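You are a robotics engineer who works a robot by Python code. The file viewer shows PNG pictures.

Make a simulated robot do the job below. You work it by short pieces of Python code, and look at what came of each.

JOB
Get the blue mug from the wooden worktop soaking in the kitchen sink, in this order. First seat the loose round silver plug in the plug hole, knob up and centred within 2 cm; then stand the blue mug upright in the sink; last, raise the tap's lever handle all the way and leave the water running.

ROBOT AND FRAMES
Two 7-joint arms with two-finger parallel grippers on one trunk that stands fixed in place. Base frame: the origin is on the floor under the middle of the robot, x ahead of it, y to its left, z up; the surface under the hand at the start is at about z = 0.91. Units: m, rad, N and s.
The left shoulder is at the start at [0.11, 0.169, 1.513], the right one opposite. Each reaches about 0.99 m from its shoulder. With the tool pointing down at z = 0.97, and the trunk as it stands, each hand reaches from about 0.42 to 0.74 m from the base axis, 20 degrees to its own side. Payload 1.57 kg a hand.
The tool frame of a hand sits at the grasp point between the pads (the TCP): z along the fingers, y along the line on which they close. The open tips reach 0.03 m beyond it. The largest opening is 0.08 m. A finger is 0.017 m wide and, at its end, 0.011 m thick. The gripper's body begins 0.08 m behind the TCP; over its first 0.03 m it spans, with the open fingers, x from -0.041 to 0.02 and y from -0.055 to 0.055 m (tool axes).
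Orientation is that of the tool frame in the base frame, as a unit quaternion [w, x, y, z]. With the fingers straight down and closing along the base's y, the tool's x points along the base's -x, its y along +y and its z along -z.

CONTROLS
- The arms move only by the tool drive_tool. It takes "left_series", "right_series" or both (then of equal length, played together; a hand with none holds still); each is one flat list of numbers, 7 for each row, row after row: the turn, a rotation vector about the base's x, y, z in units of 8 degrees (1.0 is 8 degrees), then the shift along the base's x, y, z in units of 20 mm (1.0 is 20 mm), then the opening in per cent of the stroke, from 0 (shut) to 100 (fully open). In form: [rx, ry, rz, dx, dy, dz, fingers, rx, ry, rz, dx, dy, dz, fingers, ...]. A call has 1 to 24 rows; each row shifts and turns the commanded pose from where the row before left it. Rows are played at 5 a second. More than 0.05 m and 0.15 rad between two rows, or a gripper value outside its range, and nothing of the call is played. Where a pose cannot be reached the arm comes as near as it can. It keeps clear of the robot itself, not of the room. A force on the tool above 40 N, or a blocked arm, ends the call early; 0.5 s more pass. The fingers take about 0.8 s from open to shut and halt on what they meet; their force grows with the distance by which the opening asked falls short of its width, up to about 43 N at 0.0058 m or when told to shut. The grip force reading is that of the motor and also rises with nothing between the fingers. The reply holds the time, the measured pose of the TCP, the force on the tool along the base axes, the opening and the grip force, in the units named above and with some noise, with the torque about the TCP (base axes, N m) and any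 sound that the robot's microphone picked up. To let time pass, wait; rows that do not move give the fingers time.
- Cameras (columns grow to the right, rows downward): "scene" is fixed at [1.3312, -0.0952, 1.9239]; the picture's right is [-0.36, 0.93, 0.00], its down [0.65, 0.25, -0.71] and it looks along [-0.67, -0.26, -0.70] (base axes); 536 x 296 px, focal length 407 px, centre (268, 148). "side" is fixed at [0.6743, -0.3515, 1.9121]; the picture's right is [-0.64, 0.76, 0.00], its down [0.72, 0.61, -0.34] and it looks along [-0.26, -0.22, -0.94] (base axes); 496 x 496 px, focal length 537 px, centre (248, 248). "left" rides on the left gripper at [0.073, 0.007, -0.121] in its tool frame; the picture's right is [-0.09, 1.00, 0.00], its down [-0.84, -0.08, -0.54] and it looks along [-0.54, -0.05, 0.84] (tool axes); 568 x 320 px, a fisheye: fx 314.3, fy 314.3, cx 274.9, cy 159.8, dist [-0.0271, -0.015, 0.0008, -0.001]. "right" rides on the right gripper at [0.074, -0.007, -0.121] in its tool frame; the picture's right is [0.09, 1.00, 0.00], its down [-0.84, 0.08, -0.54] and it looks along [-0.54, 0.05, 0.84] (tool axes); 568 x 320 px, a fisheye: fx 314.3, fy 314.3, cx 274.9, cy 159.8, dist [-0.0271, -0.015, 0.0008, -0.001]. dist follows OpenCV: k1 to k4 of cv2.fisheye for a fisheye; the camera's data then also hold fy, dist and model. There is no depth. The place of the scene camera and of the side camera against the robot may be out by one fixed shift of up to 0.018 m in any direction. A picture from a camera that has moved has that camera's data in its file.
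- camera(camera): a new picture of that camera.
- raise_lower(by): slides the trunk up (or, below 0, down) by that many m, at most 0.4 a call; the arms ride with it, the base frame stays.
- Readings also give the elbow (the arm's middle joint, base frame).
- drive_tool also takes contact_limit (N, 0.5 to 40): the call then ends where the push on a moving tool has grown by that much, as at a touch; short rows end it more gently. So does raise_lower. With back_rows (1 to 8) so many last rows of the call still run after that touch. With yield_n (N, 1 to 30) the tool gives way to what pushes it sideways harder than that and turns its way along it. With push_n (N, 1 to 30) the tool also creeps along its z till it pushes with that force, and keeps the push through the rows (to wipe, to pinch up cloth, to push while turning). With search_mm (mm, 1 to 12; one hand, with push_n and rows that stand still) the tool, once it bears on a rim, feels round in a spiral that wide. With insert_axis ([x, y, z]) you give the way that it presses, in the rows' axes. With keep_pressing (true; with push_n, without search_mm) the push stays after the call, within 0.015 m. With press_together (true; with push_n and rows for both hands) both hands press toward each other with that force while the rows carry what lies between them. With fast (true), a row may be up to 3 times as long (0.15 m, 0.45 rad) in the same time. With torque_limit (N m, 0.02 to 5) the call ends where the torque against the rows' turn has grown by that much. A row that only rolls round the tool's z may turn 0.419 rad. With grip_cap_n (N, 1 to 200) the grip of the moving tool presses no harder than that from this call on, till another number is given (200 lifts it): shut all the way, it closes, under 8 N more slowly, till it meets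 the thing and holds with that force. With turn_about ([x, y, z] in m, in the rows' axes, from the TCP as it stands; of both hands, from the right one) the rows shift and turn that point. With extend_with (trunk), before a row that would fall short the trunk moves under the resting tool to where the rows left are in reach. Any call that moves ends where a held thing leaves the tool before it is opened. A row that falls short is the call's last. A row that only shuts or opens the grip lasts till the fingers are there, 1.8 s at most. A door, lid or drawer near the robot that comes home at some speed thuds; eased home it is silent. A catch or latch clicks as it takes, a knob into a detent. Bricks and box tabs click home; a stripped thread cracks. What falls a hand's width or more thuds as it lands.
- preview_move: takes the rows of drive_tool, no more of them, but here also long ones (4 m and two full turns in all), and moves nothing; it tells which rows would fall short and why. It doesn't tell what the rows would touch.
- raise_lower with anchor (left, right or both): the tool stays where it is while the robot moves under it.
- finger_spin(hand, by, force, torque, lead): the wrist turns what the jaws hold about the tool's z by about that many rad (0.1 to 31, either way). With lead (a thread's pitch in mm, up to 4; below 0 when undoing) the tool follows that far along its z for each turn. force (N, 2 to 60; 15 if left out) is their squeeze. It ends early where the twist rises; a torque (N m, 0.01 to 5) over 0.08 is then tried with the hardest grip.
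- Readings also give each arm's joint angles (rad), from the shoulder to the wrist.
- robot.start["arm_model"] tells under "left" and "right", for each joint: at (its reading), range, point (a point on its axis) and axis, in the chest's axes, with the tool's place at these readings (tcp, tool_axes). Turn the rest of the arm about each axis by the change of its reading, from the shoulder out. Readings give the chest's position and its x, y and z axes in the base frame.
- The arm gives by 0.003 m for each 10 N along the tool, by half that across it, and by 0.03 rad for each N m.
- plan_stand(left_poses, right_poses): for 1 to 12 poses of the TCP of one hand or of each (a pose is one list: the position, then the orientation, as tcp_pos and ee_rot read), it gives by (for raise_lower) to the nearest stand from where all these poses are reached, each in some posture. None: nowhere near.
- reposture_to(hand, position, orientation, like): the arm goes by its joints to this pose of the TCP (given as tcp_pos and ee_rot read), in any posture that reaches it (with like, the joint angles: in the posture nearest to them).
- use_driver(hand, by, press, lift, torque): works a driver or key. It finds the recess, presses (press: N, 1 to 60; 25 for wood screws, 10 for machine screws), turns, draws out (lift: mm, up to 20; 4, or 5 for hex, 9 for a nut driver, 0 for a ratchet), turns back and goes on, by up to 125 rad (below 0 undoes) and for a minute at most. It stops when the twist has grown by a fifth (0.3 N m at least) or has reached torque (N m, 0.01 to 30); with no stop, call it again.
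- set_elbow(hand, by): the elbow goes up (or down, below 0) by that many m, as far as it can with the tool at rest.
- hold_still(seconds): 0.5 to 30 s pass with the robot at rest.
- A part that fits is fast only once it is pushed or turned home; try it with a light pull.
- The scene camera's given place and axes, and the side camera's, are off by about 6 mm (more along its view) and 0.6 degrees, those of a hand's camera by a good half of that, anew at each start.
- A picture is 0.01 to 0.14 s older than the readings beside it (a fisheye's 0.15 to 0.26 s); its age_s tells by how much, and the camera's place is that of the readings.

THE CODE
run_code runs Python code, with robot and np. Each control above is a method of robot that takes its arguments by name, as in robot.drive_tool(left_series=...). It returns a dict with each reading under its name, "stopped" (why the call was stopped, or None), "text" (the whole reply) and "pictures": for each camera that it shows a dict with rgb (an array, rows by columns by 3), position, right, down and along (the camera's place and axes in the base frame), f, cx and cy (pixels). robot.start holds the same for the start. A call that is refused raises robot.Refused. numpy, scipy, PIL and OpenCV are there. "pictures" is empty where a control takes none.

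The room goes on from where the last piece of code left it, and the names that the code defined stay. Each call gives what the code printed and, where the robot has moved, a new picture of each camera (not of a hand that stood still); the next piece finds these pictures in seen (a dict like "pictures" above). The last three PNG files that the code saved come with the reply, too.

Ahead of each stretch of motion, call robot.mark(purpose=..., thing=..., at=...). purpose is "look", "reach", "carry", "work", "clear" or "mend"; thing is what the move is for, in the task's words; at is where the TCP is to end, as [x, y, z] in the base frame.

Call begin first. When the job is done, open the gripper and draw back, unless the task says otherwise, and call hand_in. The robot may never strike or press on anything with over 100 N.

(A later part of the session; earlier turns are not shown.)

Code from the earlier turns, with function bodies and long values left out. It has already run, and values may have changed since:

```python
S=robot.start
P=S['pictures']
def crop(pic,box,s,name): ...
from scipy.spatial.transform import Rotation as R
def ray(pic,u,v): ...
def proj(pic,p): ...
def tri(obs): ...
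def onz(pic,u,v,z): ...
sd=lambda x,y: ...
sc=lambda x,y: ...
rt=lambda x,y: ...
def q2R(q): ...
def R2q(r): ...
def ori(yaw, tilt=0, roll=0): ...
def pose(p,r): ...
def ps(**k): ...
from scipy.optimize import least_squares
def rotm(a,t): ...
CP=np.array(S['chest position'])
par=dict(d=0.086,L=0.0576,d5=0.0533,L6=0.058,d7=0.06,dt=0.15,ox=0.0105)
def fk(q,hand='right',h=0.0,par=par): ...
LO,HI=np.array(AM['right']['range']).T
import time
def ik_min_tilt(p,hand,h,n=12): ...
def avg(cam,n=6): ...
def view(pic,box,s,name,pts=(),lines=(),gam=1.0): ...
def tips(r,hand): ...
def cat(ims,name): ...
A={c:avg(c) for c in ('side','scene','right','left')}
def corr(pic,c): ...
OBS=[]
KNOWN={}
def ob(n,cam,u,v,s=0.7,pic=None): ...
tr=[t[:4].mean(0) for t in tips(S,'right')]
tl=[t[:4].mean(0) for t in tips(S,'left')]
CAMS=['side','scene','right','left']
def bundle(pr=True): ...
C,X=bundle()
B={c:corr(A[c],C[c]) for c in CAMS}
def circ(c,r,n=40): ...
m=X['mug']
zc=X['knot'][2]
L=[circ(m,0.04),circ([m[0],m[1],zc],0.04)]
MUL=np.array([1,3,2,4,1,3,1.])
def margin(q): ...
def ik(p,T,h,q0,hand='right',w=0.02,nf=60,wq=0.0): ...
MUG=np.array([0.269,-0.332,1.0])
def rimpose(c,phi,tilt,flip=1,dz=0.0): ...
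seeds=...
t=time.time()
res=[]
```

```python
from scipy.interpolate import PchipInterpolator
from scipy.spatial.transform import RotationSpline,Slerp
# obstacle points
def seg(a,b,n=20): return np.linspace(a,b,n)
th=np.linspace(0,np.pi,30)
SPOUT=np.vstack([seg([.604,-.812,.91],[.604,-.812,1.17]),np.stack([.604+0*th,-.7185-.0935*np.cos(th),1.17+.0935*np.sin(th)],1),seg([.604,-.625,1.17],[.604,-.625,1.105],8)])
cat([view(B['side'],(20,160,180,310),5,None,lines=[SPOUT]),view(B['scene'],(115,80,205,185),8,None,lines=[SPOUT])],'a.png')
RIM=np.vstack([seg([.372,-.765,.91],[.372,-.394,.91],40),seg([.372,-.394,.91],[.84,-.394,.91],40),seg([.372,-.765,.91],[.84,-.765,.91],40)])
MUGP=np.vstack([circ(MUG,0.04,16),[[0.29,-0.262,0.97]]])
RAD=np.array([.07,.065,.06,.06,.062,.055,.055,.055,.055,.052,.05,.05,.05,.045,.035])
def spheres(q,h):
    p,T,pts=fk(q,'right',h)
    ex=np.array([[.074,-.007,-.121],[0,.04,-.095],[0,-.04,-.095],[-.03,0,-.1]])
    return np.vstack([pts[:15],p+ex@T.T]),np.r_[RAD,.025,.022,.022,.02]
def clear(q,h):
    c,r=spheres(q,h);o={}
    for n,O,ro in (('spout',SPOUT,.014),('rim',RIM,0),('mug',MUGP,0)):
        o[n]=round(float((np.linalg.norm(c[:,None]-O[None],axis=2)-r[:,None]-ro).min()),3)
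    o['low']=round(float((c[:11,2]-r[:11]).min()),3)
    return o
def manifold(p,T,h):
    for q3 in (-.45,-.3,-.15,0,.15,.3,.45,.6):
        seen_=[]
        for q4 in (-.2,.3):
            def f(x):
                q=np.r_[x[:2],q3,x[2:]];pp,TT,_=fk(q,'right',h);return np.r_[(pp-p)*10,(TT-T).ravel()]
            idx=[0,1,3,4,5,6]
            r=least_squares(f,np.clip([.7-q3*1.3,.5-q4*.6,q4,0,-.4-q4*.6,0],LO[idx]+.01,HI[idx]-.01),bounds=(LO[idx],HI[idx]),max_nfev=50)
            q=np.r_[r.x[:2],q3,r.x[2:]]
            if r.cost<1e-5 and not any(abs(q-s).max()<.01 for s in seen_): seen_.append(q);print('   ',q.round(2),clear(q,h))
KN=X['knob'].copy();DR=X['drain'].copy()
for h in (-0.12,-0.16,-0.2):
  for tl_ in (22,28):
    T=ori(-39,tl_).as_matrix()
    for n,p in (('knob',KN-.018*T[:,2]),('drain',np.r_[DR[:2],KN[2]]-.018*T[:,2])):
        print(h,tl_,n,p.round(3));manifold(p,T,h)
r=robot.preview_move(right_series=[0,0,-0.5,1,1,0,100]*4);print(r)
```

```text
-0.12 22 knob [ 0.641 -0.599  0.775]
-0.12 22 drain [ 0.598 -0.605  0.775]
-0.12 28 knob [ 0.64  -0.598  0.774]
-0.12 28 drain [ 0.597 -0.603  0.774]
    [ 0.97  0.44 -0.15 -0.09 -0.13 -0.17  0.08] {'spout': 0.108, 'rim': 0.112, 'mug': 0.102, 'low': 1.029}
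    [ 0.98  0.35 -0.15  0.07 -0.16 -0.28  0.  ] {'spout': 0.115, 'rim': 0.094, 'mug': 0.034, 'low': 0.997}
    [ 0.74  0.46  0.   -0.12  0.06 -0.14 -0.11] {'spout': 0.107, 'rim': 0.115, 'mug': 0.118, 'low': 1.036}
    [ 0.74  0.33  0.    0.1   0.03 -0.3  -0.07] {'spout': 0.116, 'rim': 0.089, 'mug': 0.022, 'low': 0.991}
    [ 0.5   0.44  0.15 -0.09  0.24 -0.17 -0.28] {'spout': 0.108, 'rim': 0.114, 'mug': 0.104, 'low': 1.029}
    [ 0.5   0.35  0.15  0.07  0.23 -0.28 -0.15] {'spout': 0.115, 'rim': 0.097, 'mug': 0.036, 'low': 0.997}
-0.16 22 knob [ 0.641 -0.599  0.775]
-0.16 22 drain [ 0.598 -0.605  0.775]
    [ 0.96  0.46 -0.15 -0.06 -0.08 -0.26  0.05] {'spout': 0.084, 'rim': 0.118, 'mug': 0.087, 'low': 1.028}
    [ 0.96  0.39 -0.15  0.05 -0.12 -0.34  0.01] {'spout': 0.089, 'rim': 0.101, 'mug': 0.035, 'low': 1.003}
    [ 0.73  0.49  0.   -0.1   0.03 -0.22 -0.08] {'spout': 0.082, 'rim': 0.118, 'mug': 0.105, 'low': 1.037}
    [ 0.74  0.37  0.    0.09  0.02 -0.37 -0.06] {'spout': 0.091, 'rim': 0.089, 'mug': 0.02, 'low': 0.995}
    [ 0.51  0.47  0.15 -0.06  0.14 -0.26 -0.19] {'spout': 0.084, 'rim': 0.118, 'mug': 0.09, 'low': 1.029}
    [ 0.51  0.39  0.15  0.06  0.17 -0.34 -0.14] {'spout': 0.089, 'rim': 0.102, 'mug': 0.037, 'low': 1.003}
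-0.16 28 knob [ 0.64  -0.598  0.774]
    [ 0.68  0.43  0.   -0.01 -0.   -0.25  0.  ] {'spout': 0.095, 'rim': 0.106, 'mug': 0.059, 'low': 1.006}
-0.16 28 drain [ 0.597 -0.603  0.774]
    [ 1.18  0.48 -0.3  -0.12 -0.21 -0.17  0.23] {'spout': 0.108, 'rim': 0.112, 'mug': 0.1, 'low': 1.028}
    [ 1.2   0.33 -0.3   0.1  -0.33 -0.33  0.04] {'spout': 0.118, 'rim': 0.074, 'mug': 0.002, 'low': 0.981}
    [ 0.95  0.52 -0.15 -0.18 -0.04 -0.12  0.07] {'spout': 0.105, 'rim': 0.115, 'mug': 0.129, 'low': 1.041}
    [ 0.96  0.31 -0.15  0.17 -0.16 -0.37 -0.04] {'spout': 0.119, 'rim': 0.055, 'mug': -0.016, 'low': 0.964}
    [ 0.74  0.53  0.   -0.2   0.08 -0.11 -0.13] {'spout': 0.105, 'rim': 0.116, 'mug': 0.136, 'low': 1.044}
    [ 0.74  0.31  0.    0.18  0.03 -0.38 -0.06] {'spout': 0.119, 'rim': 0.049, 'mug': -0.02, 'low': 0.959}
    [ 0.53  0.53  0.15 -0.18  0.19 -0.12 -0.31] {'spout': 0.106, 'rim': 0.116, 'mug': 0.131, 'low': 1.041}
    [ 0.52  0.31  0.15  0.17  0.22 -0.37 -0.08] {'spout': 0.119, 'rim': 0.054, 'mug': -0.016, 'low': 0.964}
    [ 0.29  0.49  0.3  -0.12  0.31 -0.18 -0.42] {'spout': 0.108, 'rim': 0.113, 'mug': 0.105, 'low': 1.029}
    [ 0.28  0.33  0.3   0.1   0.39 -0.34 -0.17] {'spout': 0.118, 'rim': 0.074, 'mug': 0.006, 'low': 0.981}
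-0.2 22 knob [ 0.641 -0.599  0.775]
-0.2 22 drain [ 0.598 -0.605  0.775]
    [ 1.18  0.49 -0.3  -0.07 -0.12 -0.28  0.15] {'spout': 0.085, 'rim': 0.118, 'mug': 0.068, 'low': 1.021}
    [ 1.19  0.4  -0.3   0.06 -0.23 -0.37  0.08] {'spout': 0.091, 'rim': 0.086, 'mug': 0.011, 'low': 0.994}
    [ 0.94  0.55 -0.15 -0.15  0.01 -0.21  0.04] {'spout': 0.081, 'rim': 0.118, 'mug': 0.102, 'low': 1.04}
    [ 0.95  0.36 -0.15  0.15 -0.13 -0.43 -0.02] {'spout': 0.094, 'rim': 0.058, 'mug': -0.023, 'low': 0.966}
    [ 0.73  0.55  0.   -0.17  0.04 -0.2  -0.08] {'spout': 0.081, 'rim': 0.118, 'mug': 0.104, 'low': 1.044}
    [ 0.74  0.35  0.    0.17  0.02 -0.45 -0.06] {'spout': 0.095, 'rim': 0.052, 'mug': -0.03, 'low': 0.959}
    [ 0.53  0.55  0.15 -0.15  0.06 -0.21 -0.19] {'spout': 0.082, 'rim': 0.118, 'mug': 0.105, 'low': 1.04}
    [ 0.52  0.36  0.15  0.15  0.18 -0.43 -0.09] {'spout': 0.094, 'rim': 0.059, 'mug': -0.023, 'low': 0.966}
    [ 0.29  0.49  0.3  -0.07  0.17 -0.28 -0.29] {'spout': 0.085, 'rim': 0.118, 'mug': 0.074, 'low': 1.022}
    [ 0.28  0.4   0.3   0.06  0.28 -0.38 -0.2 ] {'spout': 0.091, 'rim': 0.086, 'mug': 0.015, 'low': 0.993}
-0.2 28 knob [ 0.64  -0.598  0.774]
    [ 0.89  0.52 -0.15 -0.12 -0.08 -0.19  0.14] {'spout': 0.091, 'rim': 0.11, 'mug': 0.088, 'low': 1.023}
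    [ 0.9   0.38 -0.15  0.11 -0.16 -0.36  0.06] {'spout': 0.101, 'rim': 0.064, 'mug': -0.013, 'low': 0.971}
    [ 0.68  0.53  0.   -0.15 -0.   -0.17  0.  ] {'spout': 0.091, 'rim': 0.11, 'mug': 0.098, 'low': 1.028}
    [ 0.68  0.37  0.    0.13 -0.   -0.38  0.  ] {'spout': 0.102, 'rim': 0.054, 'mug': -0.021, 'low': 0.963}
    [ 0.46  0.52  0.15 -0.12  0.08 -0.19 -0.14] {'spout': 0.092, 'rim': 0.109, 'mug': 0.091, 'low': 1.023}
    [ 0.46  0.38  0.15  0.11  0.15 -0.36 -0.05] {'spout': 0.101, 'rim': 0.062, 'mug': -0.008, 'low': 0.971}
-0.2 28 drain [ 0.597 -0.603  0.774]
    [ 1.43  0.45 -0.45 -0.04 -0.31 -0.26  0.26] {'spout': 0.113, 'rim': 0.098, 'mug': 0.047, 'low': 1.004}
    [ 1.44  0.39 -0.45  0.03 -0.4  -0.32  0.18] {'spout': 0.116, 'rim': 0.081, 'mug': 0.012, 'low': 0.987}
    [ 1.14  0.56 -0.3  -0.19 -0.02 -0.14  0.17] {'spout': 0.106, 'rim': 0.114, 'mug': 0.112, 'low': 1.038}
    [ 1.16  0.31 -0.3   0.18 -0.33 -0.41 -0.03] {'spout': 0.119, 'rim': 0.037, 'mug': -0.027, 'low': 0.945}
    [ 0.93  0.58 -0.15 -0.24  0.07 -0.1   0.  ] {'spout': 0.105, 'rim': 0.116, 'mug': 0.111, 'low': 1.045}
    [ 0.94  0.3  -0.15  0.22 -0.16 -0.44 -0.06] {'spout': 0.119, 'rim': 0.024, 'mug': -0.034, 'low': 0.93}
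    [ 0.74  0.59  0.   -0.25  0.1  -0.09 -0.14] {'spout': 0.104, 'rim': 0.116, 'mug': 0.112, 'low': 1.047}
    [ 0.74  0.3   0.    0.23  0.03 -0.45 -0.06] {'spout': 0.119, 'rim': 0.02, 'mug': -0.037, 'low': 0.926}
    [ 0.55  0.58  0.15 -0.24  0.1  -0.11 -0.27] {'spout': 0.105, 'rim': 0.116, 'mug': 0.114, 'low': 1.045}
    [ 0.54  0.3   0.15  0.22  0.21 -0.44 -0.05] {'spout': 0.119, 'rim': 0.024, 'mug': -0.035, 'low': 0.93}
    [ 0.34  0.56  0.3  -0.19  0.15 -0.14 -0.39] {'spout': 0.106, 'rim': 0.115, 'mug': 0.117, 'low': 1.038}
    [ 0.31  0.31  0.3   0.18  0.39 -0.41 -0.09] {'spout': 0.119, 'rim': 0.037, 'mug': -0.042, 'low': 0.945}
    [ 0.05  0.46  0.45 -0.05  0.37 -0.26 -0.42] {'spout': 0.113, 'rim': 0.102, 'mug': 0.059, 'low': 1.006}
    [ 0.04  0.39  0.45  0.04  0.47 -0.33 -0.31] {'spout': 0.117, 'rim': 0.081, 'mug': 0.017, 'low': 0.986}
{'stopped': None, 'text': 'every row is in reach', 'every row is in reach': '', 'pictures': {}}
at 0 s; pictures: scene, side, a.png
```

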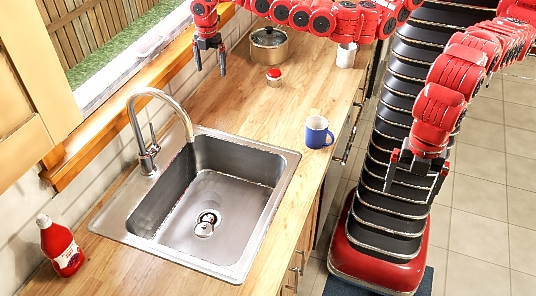

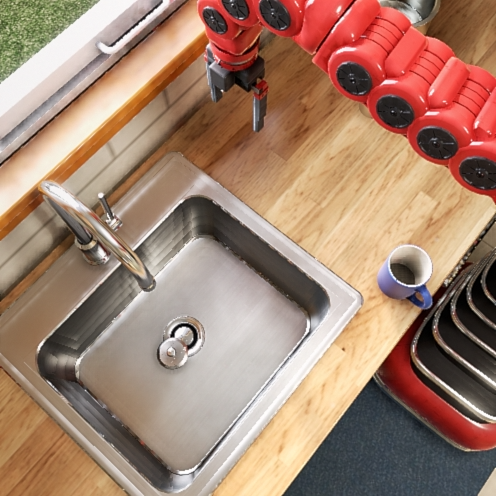

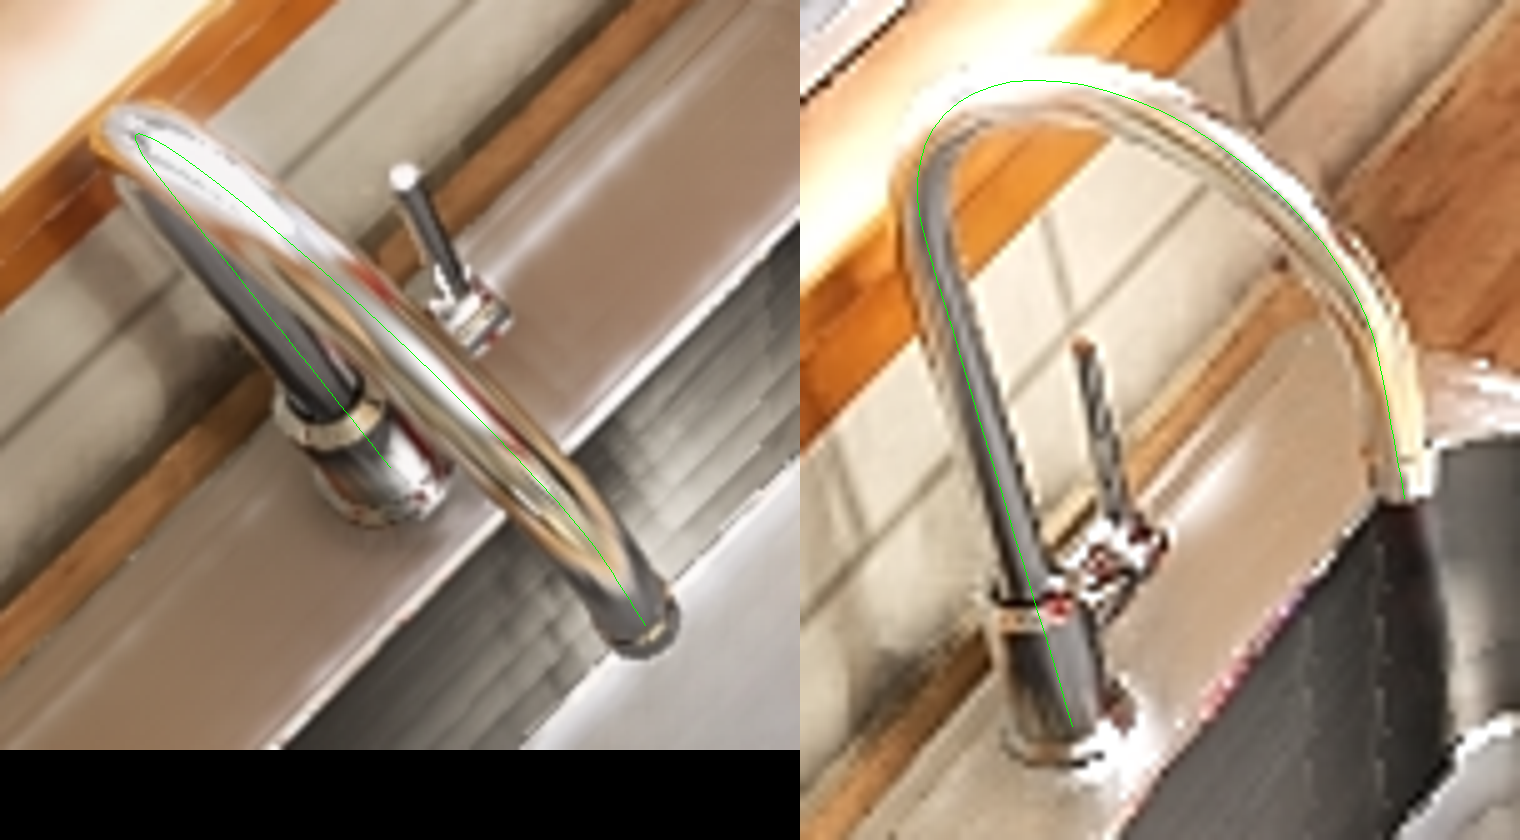

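```python
T=ori(-37,28).as_matrix()
for p in ([.575,-.55,.815],[.59,-.555,.815],[.57,-.545,.84]):
    print(p);manifold(np.array(p),T,-0.2)
def ik3(p,T,h,q3,seed):
    idx=[0,1,3,4,5,6]
    def f(x):
        q=np.r_[x[:2],q3,x[2:]];pp,TT,_=fk(q,'right',h);return np.r_[(pp-p)*10,(TT-T).ravel()]
    r=least_squares(f,np.clip(np.array(seed)[idx],LO[idx]+.001,HI[idx]-.001),bounds=(LO[idx],HI[idx]))
    return np.r_[r.x[:2],q3,r.x[2:]],r.cost
qs=np.array(S['right_joint angles'])
for p in ([.575,-.55,1.015],[.59,-.55,1.015]):
    qg,c=ik3(np.array(p),T,0,0.3,[.3,.6,.3,-.25,.1,-.1,-.3]);print(qg.round(3),c)
    for s in np.linspace(0,1,11):
        q=qs+(qg-qs)*s;print(fk(q)[0].round(3),clear(q,0))
```

```text
[0.575, -0.55, 0.815]
    [ 1.19  0.22 -0.45  0.31 -0.63 -0.51 -0.24] {'spout': 0.132, 'rim': 0.049, 'mug': -0.031, 'low': 0.929}
    [ 1.    0.22 -0.3   0.35 -0.43 -0.54 -0.21] {'spout': 0.132, 'rim': 0.033, 'mug': -0.033, 'low': 0.911}
    [ 0.84  0.23 -0.15  0.37 -0.21 -0.56 -0.13] {'spout': 0.132, 'rim': 0.019, 'mug': -0.023, 'low': 0.9}
    [ 0.7   0.23  0.    0.38  0.02 -0.57 -0.04] {'spout': 0.132, 'rim': 0.012, 'mug': -0.013, 'low': 0.896}
    [ 0.55  0.23  0.15  0.37  0.25 -0.56  0.05] {'spout': 0.132, 'rim': 0.017, 'mug': -0.015, 'low': 0.9}
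    [ 0.4   0.22  0.3   0.35  0.47 -0.54  0.12] {'spout': 0.132, 'rim': 0.03, 'mug': -0.025, 'low': 0.912}
    [ 0.2   0.22  0.45  0.31  0.68 -0.5   0.15] {'spout': 0.132, 'rim': 0.046, 'mug': -0.039, 'low': 0.929}
    [-0.06  0.2   0.6   0.24  0.88 -0.46  0.1 ] {'spout': 0.132, 'rim': 0.063, 'mug': -0.048, 'low': 0.951}
[0.59, -0.555, 0.815]
    [ 1.22  0.24 -0.45  0.27 -0.6  -0.49 -0.17] {'spout': 0.121, 'rim': 0.049, 'mug': -0.048, 'low': 0.938}
    [ 1.01  0.24 -0.3   0.32 -0.41 -0.52 -0.16] {'spout': 0.121, 'rim': 0.034, 'mug': -0.035, 'low': 0.92}
    [ 0.84  0.25 -0.15  0.34 -0.2  -0.54 -0.11] {'spout': 0.121, 'rim': 0.021, 'mug': -0.026, 'low': 0.909}
    [ 0.68  0.25  0.    0.35  0.02 -0.55 -0.03] {'spout': 0.121, 'rim': 0.015, 'mug': -0.024, 'low': 0.906}
    [ 0.53  0.25  0.15  0.34  0.24 -0.54  0.04] {'spout': 0.121, 'rim': 0.018, 'mug': -0.024, 'low': 0.909}
    [ 0.36  0.25  0.3   0.32  0.44 -0.52  0.09] {'spout': 0.121, 'rim': 0.029, 'mug': -0.029, 'low': 0.92}
    [ 0.15  0.24  0.45  0.27  0.64 -0.49  0.09] {'spout': 0.121, 'rim': 0.045, 'mug': -0.044, 'low': 0.938}
    [-0.05  0.65  0.6  -0.22 -0.22 -0.14 -0.37] {'spout': 0.121, 'rim': 0.071, 'mug': 0.145, 'low': 1.078}
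    [-0.14  0.24  0.6   0.18  0.8  -0.44 -0.01] {'spout': 0.121, 'rim': 0.066, 'mug': -0.038, 'low': 0.962}
[0.57, -0.545, 0.84]
    [ 1.13  0.22 -0.45  0.35 -0.66 -0.54 -0.28] {'spout': 0.127, 'rim': 0.058, 'mug': -0.033, 'low': 0.934}
    [ 0.96  0.23 -0.3   0.38 -0.45 -0.58 -0.23] {'spout': 0.127, 'rim': 0.043, 'mug': -0.039, 'low': 0.917}
    [ 0.82  0.23 -0.15  0.4  -0.22 -0.6  -0.14] {'spout': 0.127, 'rim': 0.028, 'mug': -0.026, 'low': 0.905}
    [ 0.69  0.23  0.    0.4   0.02 -0.6  -0.04] {'spout': 0.127, 'rim': 0.02, 'mug': -0.015, 'low': 0.901}
    [ 0.57  0.23  0.15  0.4   0.26 -0.6   0.07] {'spout': 0.127, 'rim': 0.025, 'mug': -0.016, 'low': 0.905}
    [ 0.43  0.23  0.3   0.38  0.49 -0.57  0.15] {'spout': 0.127, 'rim': 0.04, 'mug': -0.026, 'low': 0.917}
    [ 0.25  0.22  0.45  0.35  0.7  -0.54  0.19] {'spout': 0.127, 'rim': 0.058, 'mug': -0.041, 'low': 0.934}
    [ 0.02  0.2   0.6   0.29  0.9  -0.5   0.17] {'spout': 0.127, 'rim': 0.058, 'mug': -0.047, 'low': 0.952}
[ 0.363  0.646  0.3   -0.283 -0.203 -0.128 -0.151] 0.023199173541573127
[ 0.289 -0.712  1.159] {'spout': 0.25, 'rim': 0.331, 'mug': 0.304, 'low': 1.294}
[ 0.318 -0.714  1.139] {'spout': 0.223, 'rim': 0.305, 'mug': 0.307, 'low': 1.296}
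[ 0.349 -0.712  1.119] {'spout': 0.197, 'rim': 0.28, 'mug': 0.309, 'low': 1.297}
[ 0.38  -0.706  1.1  ] {'spout': 0.166, 'rim': 0.26, 'mug': 0.312, 'low': 1.298}
[ 0.412 -0.696  1.082] {'spout': 0.137, 'rim': 0.244, 'mug': 0.315, 'low': 1.299}
[ 0.444 -0.682  1.065] {'spout': 0.111, 'rim': 0.234, 'mug': 0.313, 'low': 1.3}
[ 0.475 -0.665  1.05 ] {'spout': 0.084, 'rim': 0.222, 'mug': 0.292, 'low': 1.301}
[ 0.505 -0.643  1.036] {'spout': 0.055, 'rim': 0.207, 'mug': 0.272, 'low': 1.302}
[ 0.534 -0.618  1.024] {'spout': 0.033, 'rim': 0.196, 'mug': 0.253, 'low': 1.301}
[ 0.561 -0.59   1.014] {'spout': 0.028, 'rim': 0.191, 'mug': 0.237, 'low': 1.295}
[ 0.584 -0.558  1.005] {'spout': 0.044, 'rim': 0.181, 'mug': 0.226, 'low': 1.289}
[ 0.343  0.646  0.3   -0.284 -0.229 -0.115 -0.108] 0.010964996585231068
[ 0.289 -0.712  1.159] {'spout': 0.25, 'rim': 0.331, 'mug': 0.304, 'low': 1.294}
[ 0.319 -0.714  1.139] {'spout': 0.222, 'rim': 0.304, 'mug': 0.307, 'low': 1.296}
[ 0.35  -0.713  1.119] {'spout': 0.195, 'rim': 0.28, 'mug': 0.309, 'low': 1.297}
[ 0.382 -0.707  1.101] {'spout': 0.164, 'rim': 0.26, 'mug': 0.312, 'low': 1.298}
[ 0.415 -0.698  1.083] {'spout': 0.134, 'rim': 0.245, 'mug': 0.315, 'low': 1.299}
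[ 0.448 -0.684  1.066] {'spout': 0.107, 'rim': 0.236, 'mug': 0.314, 'low': 1.3}
[ 0.481 -0.666  1.051] {'spout': 0.079, 'rim': 0.222, 'mug': 0.292, 'low': 1.301}
[ 0.513 -0.644  1.038] {'spout': 0.048, 'rim': 0.208, 'mug': 0.273, 'low': 1.302}
[ 0.543 -0.618  1.026] {'spout': 0.026, 'rim': 0.199, 'mug': 0.255, 'low': 1.3}
[ 0.571 -0.589  1.016] {'spout': 0.024, 'rim': 0.194, 'mug': 0.241, 'low': 1.294}
[ 0.597 -0.555  1.008] {'spout': 0.045, 'rim': 0.178, 'mug': 0.231, 'low': 1.289}
at 0 s; pictures: none, as the robot has not moved
```

```python
for p,tl_ in (([.52,-.60,1.025],10),([.525,-.60,1.025],13),([.535,-.59,1.02],13)):
  for q3 in (0.1,0.2,0.3):
    qg,c=ik3(np.array(p),ori(-39,tl_).as_matrix(),0,q3,[.3,.6,.3,-.25,.1,-.1,-.3]);print(p,tl_,qg.round(3),round(c,6),min(clear(qs+(qg-qs)*s,0)['spout'] for s in np.linspace(0,1,21)),min(clear(qg,h)['spout'] for h in np.linspace(0,-.2,11)),clear(qg,-.2))
for h in (-.2,-.22):
  for p,tl_ in (([.62,-.59,.81],24),([.625,-.586,.81],28),([.64,-.598,.774],28),([.64,-.598,.774],26),([.597,-.603,.785],28),([.597,-.603,.785],26)):
    for q3 in (0,0.15):
        qg,c=ik3(np.array(p),ori(-39,tl_).as_matrix(),h,q3,[.6,.6,.3,-.25,.1,-.1,-.3]);print(h,p,tl_,qg.round(3),round(c,6),clear(qg,h))
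```

```text
[0.52, -0.6, 1.025] 10 [ 0.699  0.64   0.1   -0.247 -0.046 -0.252 -0.182] 0.0 0.043 0.043 {'spout': 0.072, 'rim': 0.049, 'mug': 0.128, 'low': 1.105}
[0.52, -0.6, 1.025] 10 [ 0.576  0.636  0.2   -0.232 -0.113 -0.263 -0.212] 0.0 0.043 0.043 {'spout': 0.072, 'rim': 0.049, 'mug': 0.129, 'low': 1.104}
[0.52, -0.6, 1.025] 10 [ 0.44   0.627  0.3   -0.204 -0.15  -0.284 -0.261] 0.0 0.043 0.043 {'spout': 0.073, 'rim': 0.049, 'mug': 0.13, 'low': 1.103}
[0.525, -0.6, 1.025] 13 [ 0.699  0.646  0.1   -0.261 -0.039 -0.225 -0.185] 0.000214 0.041 0.041 {'spout': 0.076, 'rim': 0.05, 'mug': 0.13, 'low': 1.106}
[0.525, -0.6, 1.025] 13 [ 0.581  0.646  0.2   -0.253 -0.12  -0.229 -0.206] 6.1e-05 0.042 0.042 {'spout': 0.078, 'rim': 0.049, 'mug': 0.131, 'low': 1.106}
[0.525, -0.6, 1.025] 13 [ 0.455  0.643  0.3   -0.236 -0.181 -0.241 -0.242] 0.0 0.043 0.043 {'spout': 0.08, 'rim': 0.048, 'mug': 0.134, 'low': 1.105}
[0.535, -0.59, 1.02] 13 [ 0.674  0.646  0.1   -0.268 -0.049 -0.213 -0.153] 7e-06 0.036 0.036 {'spout': 0.076, 'rim': 0.058, 'mug': 0.13, 'low': 1.106}
[0.535, -0.59, 1.02] 13 [ 0.556  0.644  0.2   -0.257 -0.128 -0.221 -0.175] 0.0 0.037 0.037 {'spout': 0.077, 'rim': 0.057, 'mug': 0.132, 'low': 1.106}
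[0.535, -0.59, 1.02] 13 [ 0.426  0.638  0.3   -0.233 -0.176 -0.239 -0.218] 0.0 0.037 0.037 {'spout': 0.077, 'rim': 0.057, 'mug': 0.134, 'low': 1.105}
-0.2 [0.62, -0.59, 0.81] 24 [ 0.69   0.596  0.    -0.212  0.008 -0.174 -0.016] 0.0 {'spout': 0.07, 'rim': 0.104, 'mug': 0.115, 'low': 1.077}
-0.2 [0.62, -0.59, 0.81] 24 [ 0.497  0.59   0.15  -0.198 -0.017 -0.185 -0.11 ] 0.0 {'spout': 0.07, 'rim': 0.104, 'mug': 0.118, 'low': 1.075}
-0.2 [0.625, -0.586, 0.81] 28 [ 0.679  0.612  0.    -0.251 -0.002 -0.114  0.003] 0.0 {'spout': 0.085, 'rim': 0.099, 'mug': 0.12, 'low': 1.078}
-0.2 [0.625, -0.586, 0.81] 28 [ 0.496  0.609  0.15  -0.24  -0.044 -0.123 -0.088] 0.0 {'spout': 0.085, 'rim': 0.099, 'mug': 0.123, 'low': 1.076}
-0.2 [0.64, -0.598, 0.774] 28 [ 0.679  0.53   0.    -0.144 -0.002 -0.175  0.003] 0.0 {'spout': 0.091, 'rim': 0.11, 'mug': 0.097, 'low': 1.027}
-0.2 [0.64, -0.598, 0.774] 28 [ 0.464  0.516  0.15  -0.119  0.082 -0.195 -0.138] 0.0 {'spout': 0.092, 'rim': 0.109, 'mug': 0.09, 'low': 1.022}
-0.2 [0.64, -0.598, 0.774] 26 [ 0.679  0.511  0.    -0.106 -0.001 -0.218  0.002] 0.0 {'spout': 0.084, 'rim': 0.115, 'mug': 0.086, 'low': 1.023}
-0.2 [0.64, -0.598, 0.774] 26 [ 0.457  0.488  0.15  -0.068  0.09  -0.248 -0.12 ] 0.0 {'spout': 0.086, 'rim': 0.113, 'mug': 0.072, 'low': 1.015}
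-0.2 [0.597, -0.603, 0.785] 28 [ 0.737  0.599  0.    -0.258  0.096 -0.093 -0.142] 0.0 {'spout': 0.099, 'rim': 0.111, 'mug': 0.116, 'low': 1.058}
-0.2 [0.597, -0.603, 0.785] 28 [ 0.554  0.595  0.15  -0.247  0.073 -0.102 -0.246] 0.0 {'spout': 0.099, 'rim': 0.111, 'mug': 0.118, 'low': 1.056}
-0.2 [0.597, -0.603, 0.785] 26 [ 0.736  0.591  0.    -0.238  0.067 -0.123 -0.113] 0.0 {'spout': 0.091, 'rim': 0.112, 'mug': 0.114, 'low': 1.058}
-0.2 [0.597, -0.603, 0.785] 26 [ 0.547  0.587  0.15  -0.227  0.052 -0.133 -0.217] 0.0 {'spout': 0.092, 'rim': 0.112, 'mug': 0.115, 'low': 1.056}
-0.22 [0.62, -0.59, 0.81] 24 [ 0.69   0.618  0.    -0.228  0.008 -0.175 -0.016] 0.0 {'spout': 0.07, 'rim': 0.104, 'mug': 0.102, 'low': 1.077}
-0.22 [0.62, -0.59, 0.81] 24 [ 0.503  0.614  0.15  -0.215 -0.051 -0.184 -0.091] 0.0 {'spout': 0.07, 'rim': 0.104, 'mug': 0.105, 'low': 1.075}
-0.22 [0.625, -0.586, 0.81] 28 [ 0.679  0.633  0.    -0.266 -0.002 -0.116  0.003] 0.0 {'spout': 0.085, 'rim': 0.099, 'mug': 0.107, 'low': 1.077}
-0.22 [0.625, -0.586, 0.81] 28 [ 0.503  0.631  0.15  -0.256 -0.089 -0.124 -0.056] 0.0 {'spout': 0.085, 'rim': 0.099, 'mug': 0.11, 'low': 1.076}
-0.22 [0.64, -0.598, 0.774] 28 [ 0.679  0.558  0.    -0.172 -0.002 -0.166  0.003] 0.0 {'spout': 0.09, 'rim': 0.111, 'mug': 0.086, 'low': 1.029}
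-0.22 [0.64, -0.598, 0.774] 28 [ 0.473  0.549  0.15  -0.153  0.045 -0.181 -0.129] 0.0 {'spout': 0.091, 'rim': 0.109, 'mug': 0.088, 'low': 1.026}
-0.22 [0.64, -0.598, 0.774] 26 [ 0.679  0.544  0.    -0.142 -0.001 -0.204  0.002] 0.0 {'spout': 0.084, 'rim': 0.116, 'mug': 0.082, 'low': 1.027}
-0.22 [0.64, -0.598, 0.774] 26 [ 0.466  0.53   0.15  -0.117  0.052 -0.223 -0.12 ] 0.0 {'spout': 0.085, 'rim': 0.114, 'mug': 0.08, 'low': 1.022}
-0.22 [0.597, -0.603, 0.785] 28 [ 0.737  0.621  0.    -0.274  0.096 -0.093 -0.142] 0.0 {'spout': 0.099, 'rim': 0.111, 'mug': 0.103, 'low': 1.058}
-0.22 [0.597, -0.603, 0.785] 28 [ 0.561  0.619  0.15  -0.265  0.018 -0.101 -0.206] 0.0 {'spout': 0.099, 'rim': 0.111, 'mug': 0.105, 'low': 1.056}
-0.22 [0.597, -0.603, 0.785] 26 [ 0.736  0.614  0.    -0.256  0.068 -0.122 -0.113] 0.0 {'spout': 0.091, 'rim': 0.112, 'mug': 0.101, 'low': 1.058}
-0.22 [0.597, -0.603, 0.785] 26 [ 0.555  0.611  0.15  -0.245  0.007 -0.131 -0.188] 0.0 {'spout': 0.092, 'rim': 0.112, 'mug': 0.103, 'low': 1.056}
at 0 s; pictures: none, as the robot has not moved
```

```python
LOG=[]
def st(r):
    global last
    last=r;LOG.append({k:v for k,v in r.items() if k!='pictures'})
    h=r['chest position'][2]-CP[2] if 'chest position' in r else None
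    print('\n'.join(l for l in r['text'].split('\n') if not l.startswith('left_')))
    q=np.array(r['right_joint angles']);print('stopped',r['stopped'],'h',round(h,4),'model',fk(q,'right',h)[0].round(4),clear(q,h))
p=np.array([.525,-.60,1.02]);Rr=ori(-39,11)
qg,c=ik3(p,Rr.as_matrix(),0,0.2,[.3,.6,.3,-.25,.1,-.1,-.3]);print(qg,c)
robot.mark(purpose='reach',thing='round silver plug',at=[0.64,-0.598,0.775])
st(robot.reposture_to(hand='right',position=p.tolist(),orientation=R2q(Rr),like=qg.tolist()))
```

```text
[ 0.56949506  0.63150337  0.2        -0.23147277 -0.10316194 -0.25395581
 -0.21341101] 9.80669035183422e-25
t: 1.9
right_tcp_pos: [0.5243, -0.5994, 1.022]
right_ee_rot: [0.091, 0.333, 0.938, -0.032]
right_force: [0.7, -0.6, -0.8]
right_torque: [0.03, 0.06, -0.04]
right_finger_gap: 0.0801
right_gripper_force: 0.0
right_joint angles: [0.119, 0.559, 0.478, -0.096, -0.021, -0.358, -0.389]
right_elbow: [0.4055, -0.4153, 1.3492]
trunk travel left (down, up): [-0.826, 0.064]
chest position: [-0.0106, -0.0023, 1.4316]
chest axes: [[1.0, 0.0, 0.0075], [-0.0001, 1.0, 0.0016], [-0.0075, -0.0016, 1.0]]
stopped None h 0.0025 model [ 0.5233 -0.5918  1.0195] {'spout': 0.043, 'rim': 0.202, 'mug': 0.237, 'low': 1.281}
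at 2 s; pictures: scene, right, side
```

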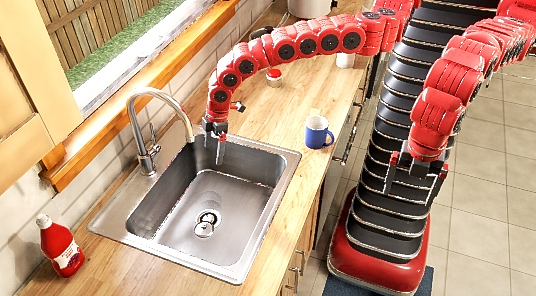

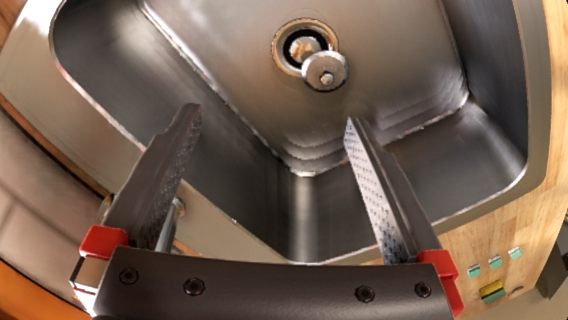

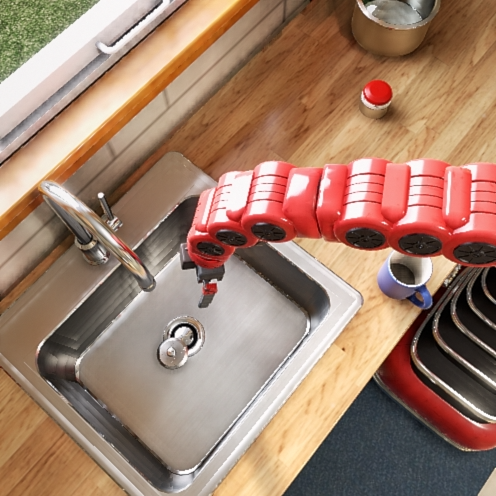

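```python
RAD=np.array([.07,.06,.055,.052,.052,.048,.046,.046,.046,.045,.043,.043,.043,.04,.033])
H1=avg('right');H1c=corr(H1,C['right'])
view(H1c,(255,5,365,105),10,'a.png',pts=[X['knob'],X['drain'],X['plug']])
view(H1c,(130,170,230,270),8,'b.png',pts=[X['ltip'],X['lbase']],gam=.7)
st(robot.raise_lower(by=-0.19))
```

```text
t: 4.8
right_tcp_pos: [0.5233, -0.6015, 0.8317]
right_ee_rot: [0.091, 0.333, 0.938, -0.031]
right_force: [-0.4, 0.0, -0.1]
right_torque: [-0.03, 0.0, 0.03]
right_finger_gap: 0.0801
right_gripper_force: 0.0
right_joint angles: [0.124, 0.559, 0.476, -0.096, -0.016, -0.358, -0.394]
right_elbow: [0.4043, -0.4189, 1.1573]
trunk travel left (down, up): [-0.642, 0.248]
chest position: [-0.0109, -0.0023, 1.2415]
chest axes: [[1.0, 0.0, 0.0078], [0.0, 1.0, 0.0015], [-0.0078, -0.0015, 1.0]]
stopped None h -0.1876 model [ 0.5237 -0.5925  0.8296] {'spout': 0.079, 'rim': 0.052, 'mug': 0.138, 'low': 1.098}
at 5 s; pictures: scene, right, left, side, a.png, b.png
```

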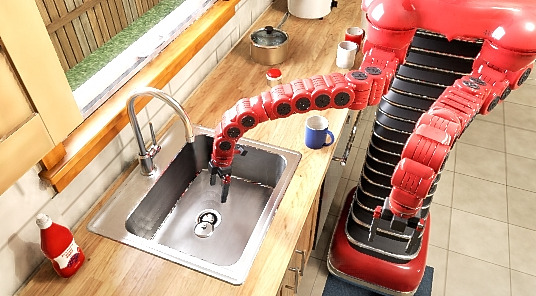

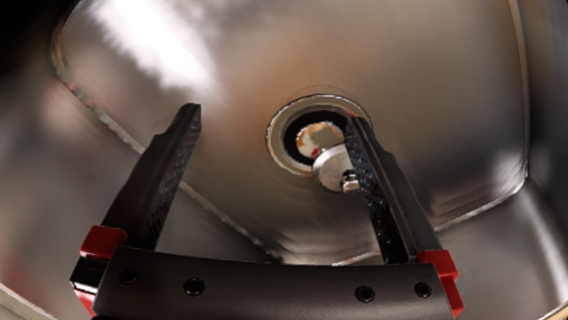

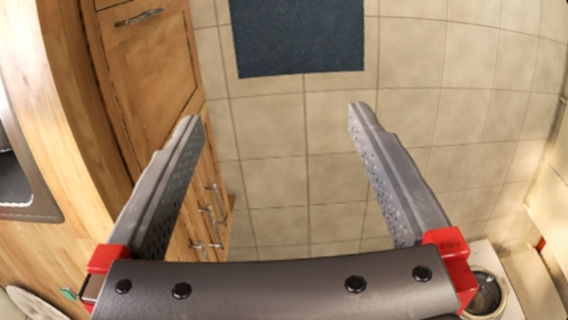

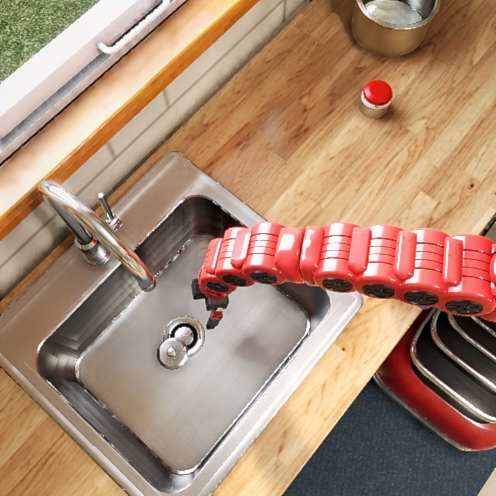

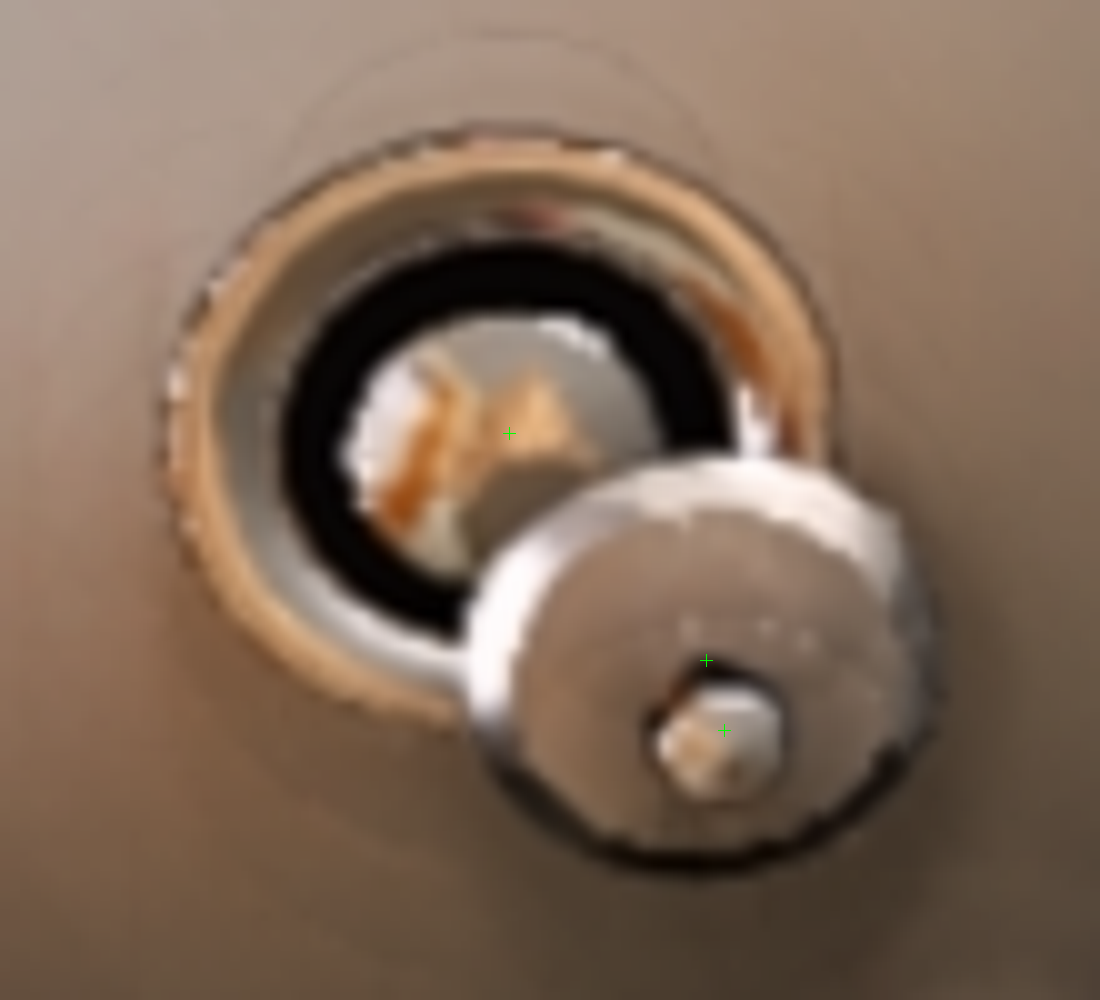

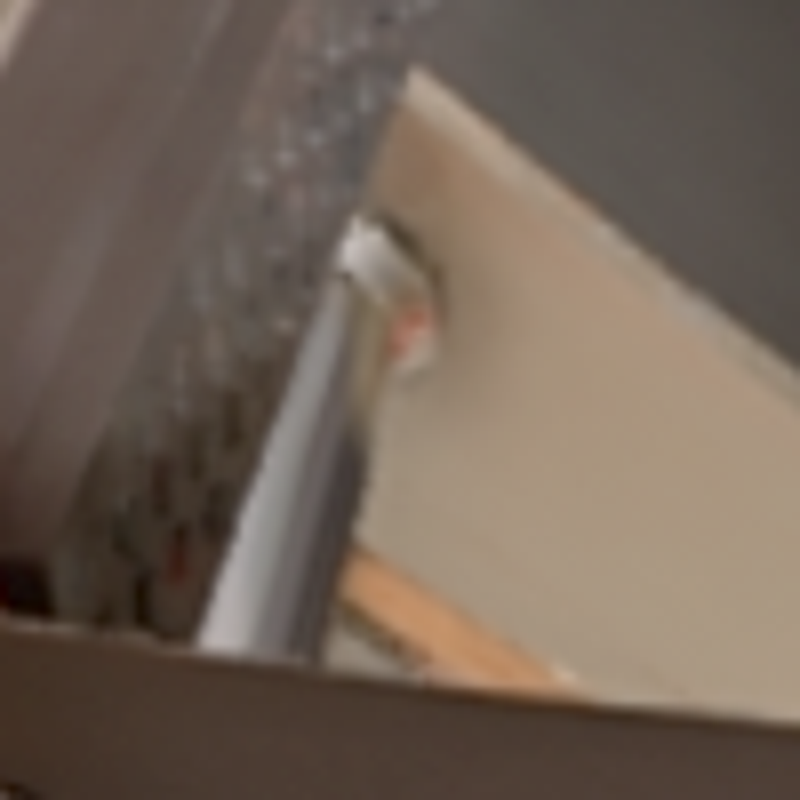

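```python
H2=avg('right');H2c=corr(H2,C['right'])
view(H2c,(255,85,385,205),9,'a.png',pts=[X['knob'],X['drain'],X['plug']],lines=[circ(X['drain'],.0305)],gam=.7)
def rows(way,grip,n=None,hand='right',start=None,vmax=.03,wmax=.1,ease=True):
    """way: list of (pos,Rotation); grip: per cent at start + each waypoint"""
    p0,r0=start or (np.array(last[hand+'_tcp_pos']),q2R(last[hand+'_ee_rot']))
    ps_=np.array([p0]+[w[0] for w in way],float);rs=R.concatenate([r0]+[w[1] for w in way])
    d=np.maximum(np.linalg.norm(np.diff(ps_,axis=0),axis=1)/vmax,(rs[1:]*rs[:-1].inv()).magnitude()/wmax)+1e-6
    s=np.r_[0,np.cumsum(d)];n=n or int(min(24,max(2,np.ceil(s[-1]*1.25))))
    u=np.linspace(0,1,n+1)
    if ease: u=0.5*u+0.5*(3*u**2-2*u**3)
    u=np.clip(u*s[-1],0,s[-1])
    pp=PchipInterpolator(s,ps_)(u);rr=Slerp(s,rs)(u);g=np.interp(u,s,grip if np.ndim(grip) else [grip]*len(s))
    o=np.c_[(rr[1:]*rr[:-1].inv()).as_rotvec()/np.radians(8),np.diff(pp,axis=0)/.02,g[1:]]
    rows.path=(pp,rr)
    return o.ravel().round(5).tolist()
RP=ori(-39,28);zt=RP.as_matrix()[:,2]
GP=KN-.018*zt
ser=rows([(GP-.04*zt,RP),(GP,RP)],[100,50,50]);print(robot.preview_move(right_series=ser)['text'])
```

```text
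every row is in reach
at 5 s; pictures: scene, side, a.png
```

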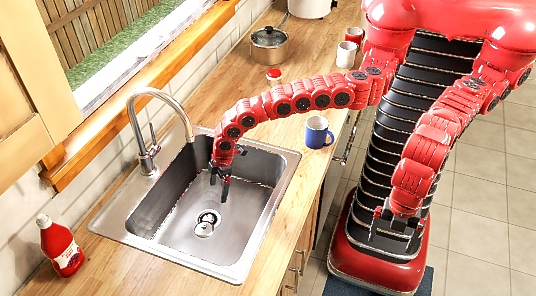

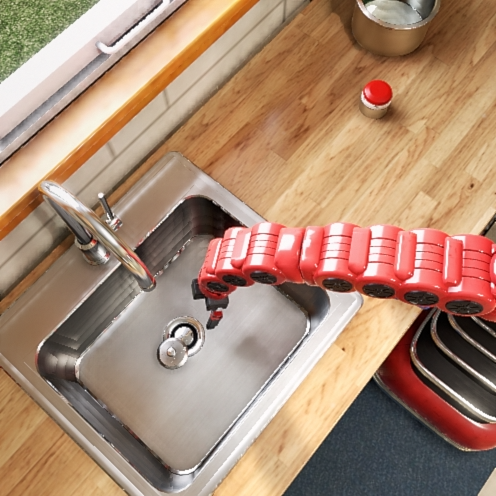

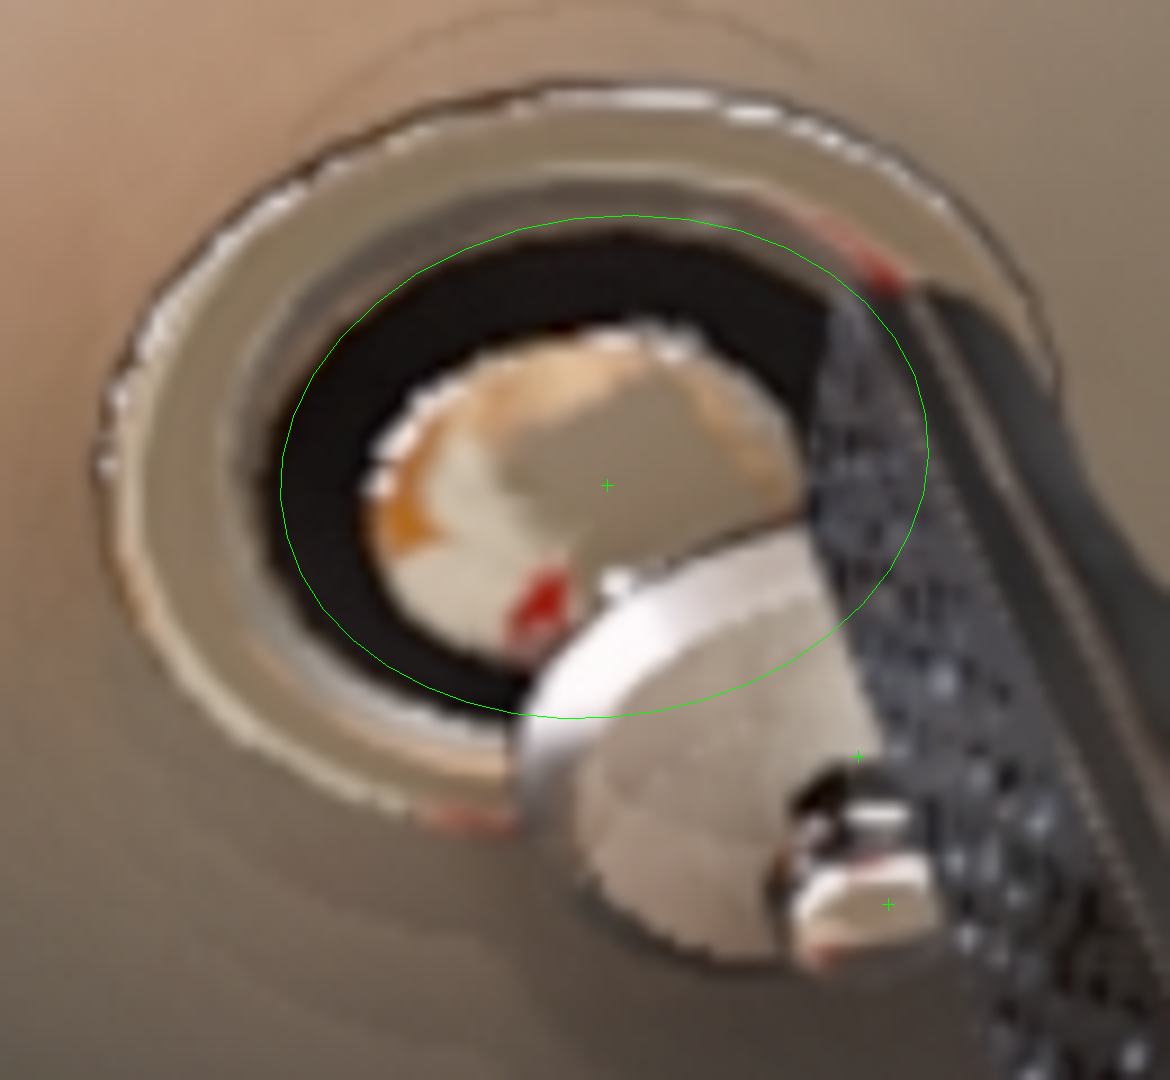

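```python
ser=rows([(GP-.035*zt,RP)],[100,50],vmax=.02,wmax=.07)
st(robot.drive_tool(right_series=ser));cmd=(GP-.035*zt,RP)
H3=avg('right');H3c=corr(H3,C['right'])
view(H3c,(180,20,380,180),6,'a.png',pts=[X['knob'],X['drain'],X['plug']],lines=[circ(X['drain'],.0305)]+tips(last,'right'),gam=.7)
```

```text
t: 7.5
right_tcp_pos: [0.6283, -0.5864, 0.8026]
right_ee_rot: [0.226, 0.322, 0.916, -0.081]
right_force: [0.1, -0.5, 0.3]
right_torque: [0.01, 0.02, 0.03]
right_finger_gap: 0.0402
right_gripper_force: 0.0
right_joint angles: [0.124, 0.525, 0.377, -0.12, 0.143, -0.206, -0.302]
right_elbow: [0.439, -0.3874, 1.1197]
right joints allow a turn about the tool's z of: [3.316, -3.316]
trunk travel left (down, up): [-0.642, 0.248]
chest position: [-0.0106, -0.0023, 1.2415]
chest axes: [[1.0, 0.0, 0.0076], [0.0, 1.0, 0.0014], [-0.0076, -0.0014, 1.0]]
stopped None h -0.1876 model [ 0.628  -0.5809  0.7992] {'spout': 0.105, 'rim': 0.097, 'mug': 0.123, 'low': 1.052}
at 7 s; pictures: scene, right, side, a.png
```

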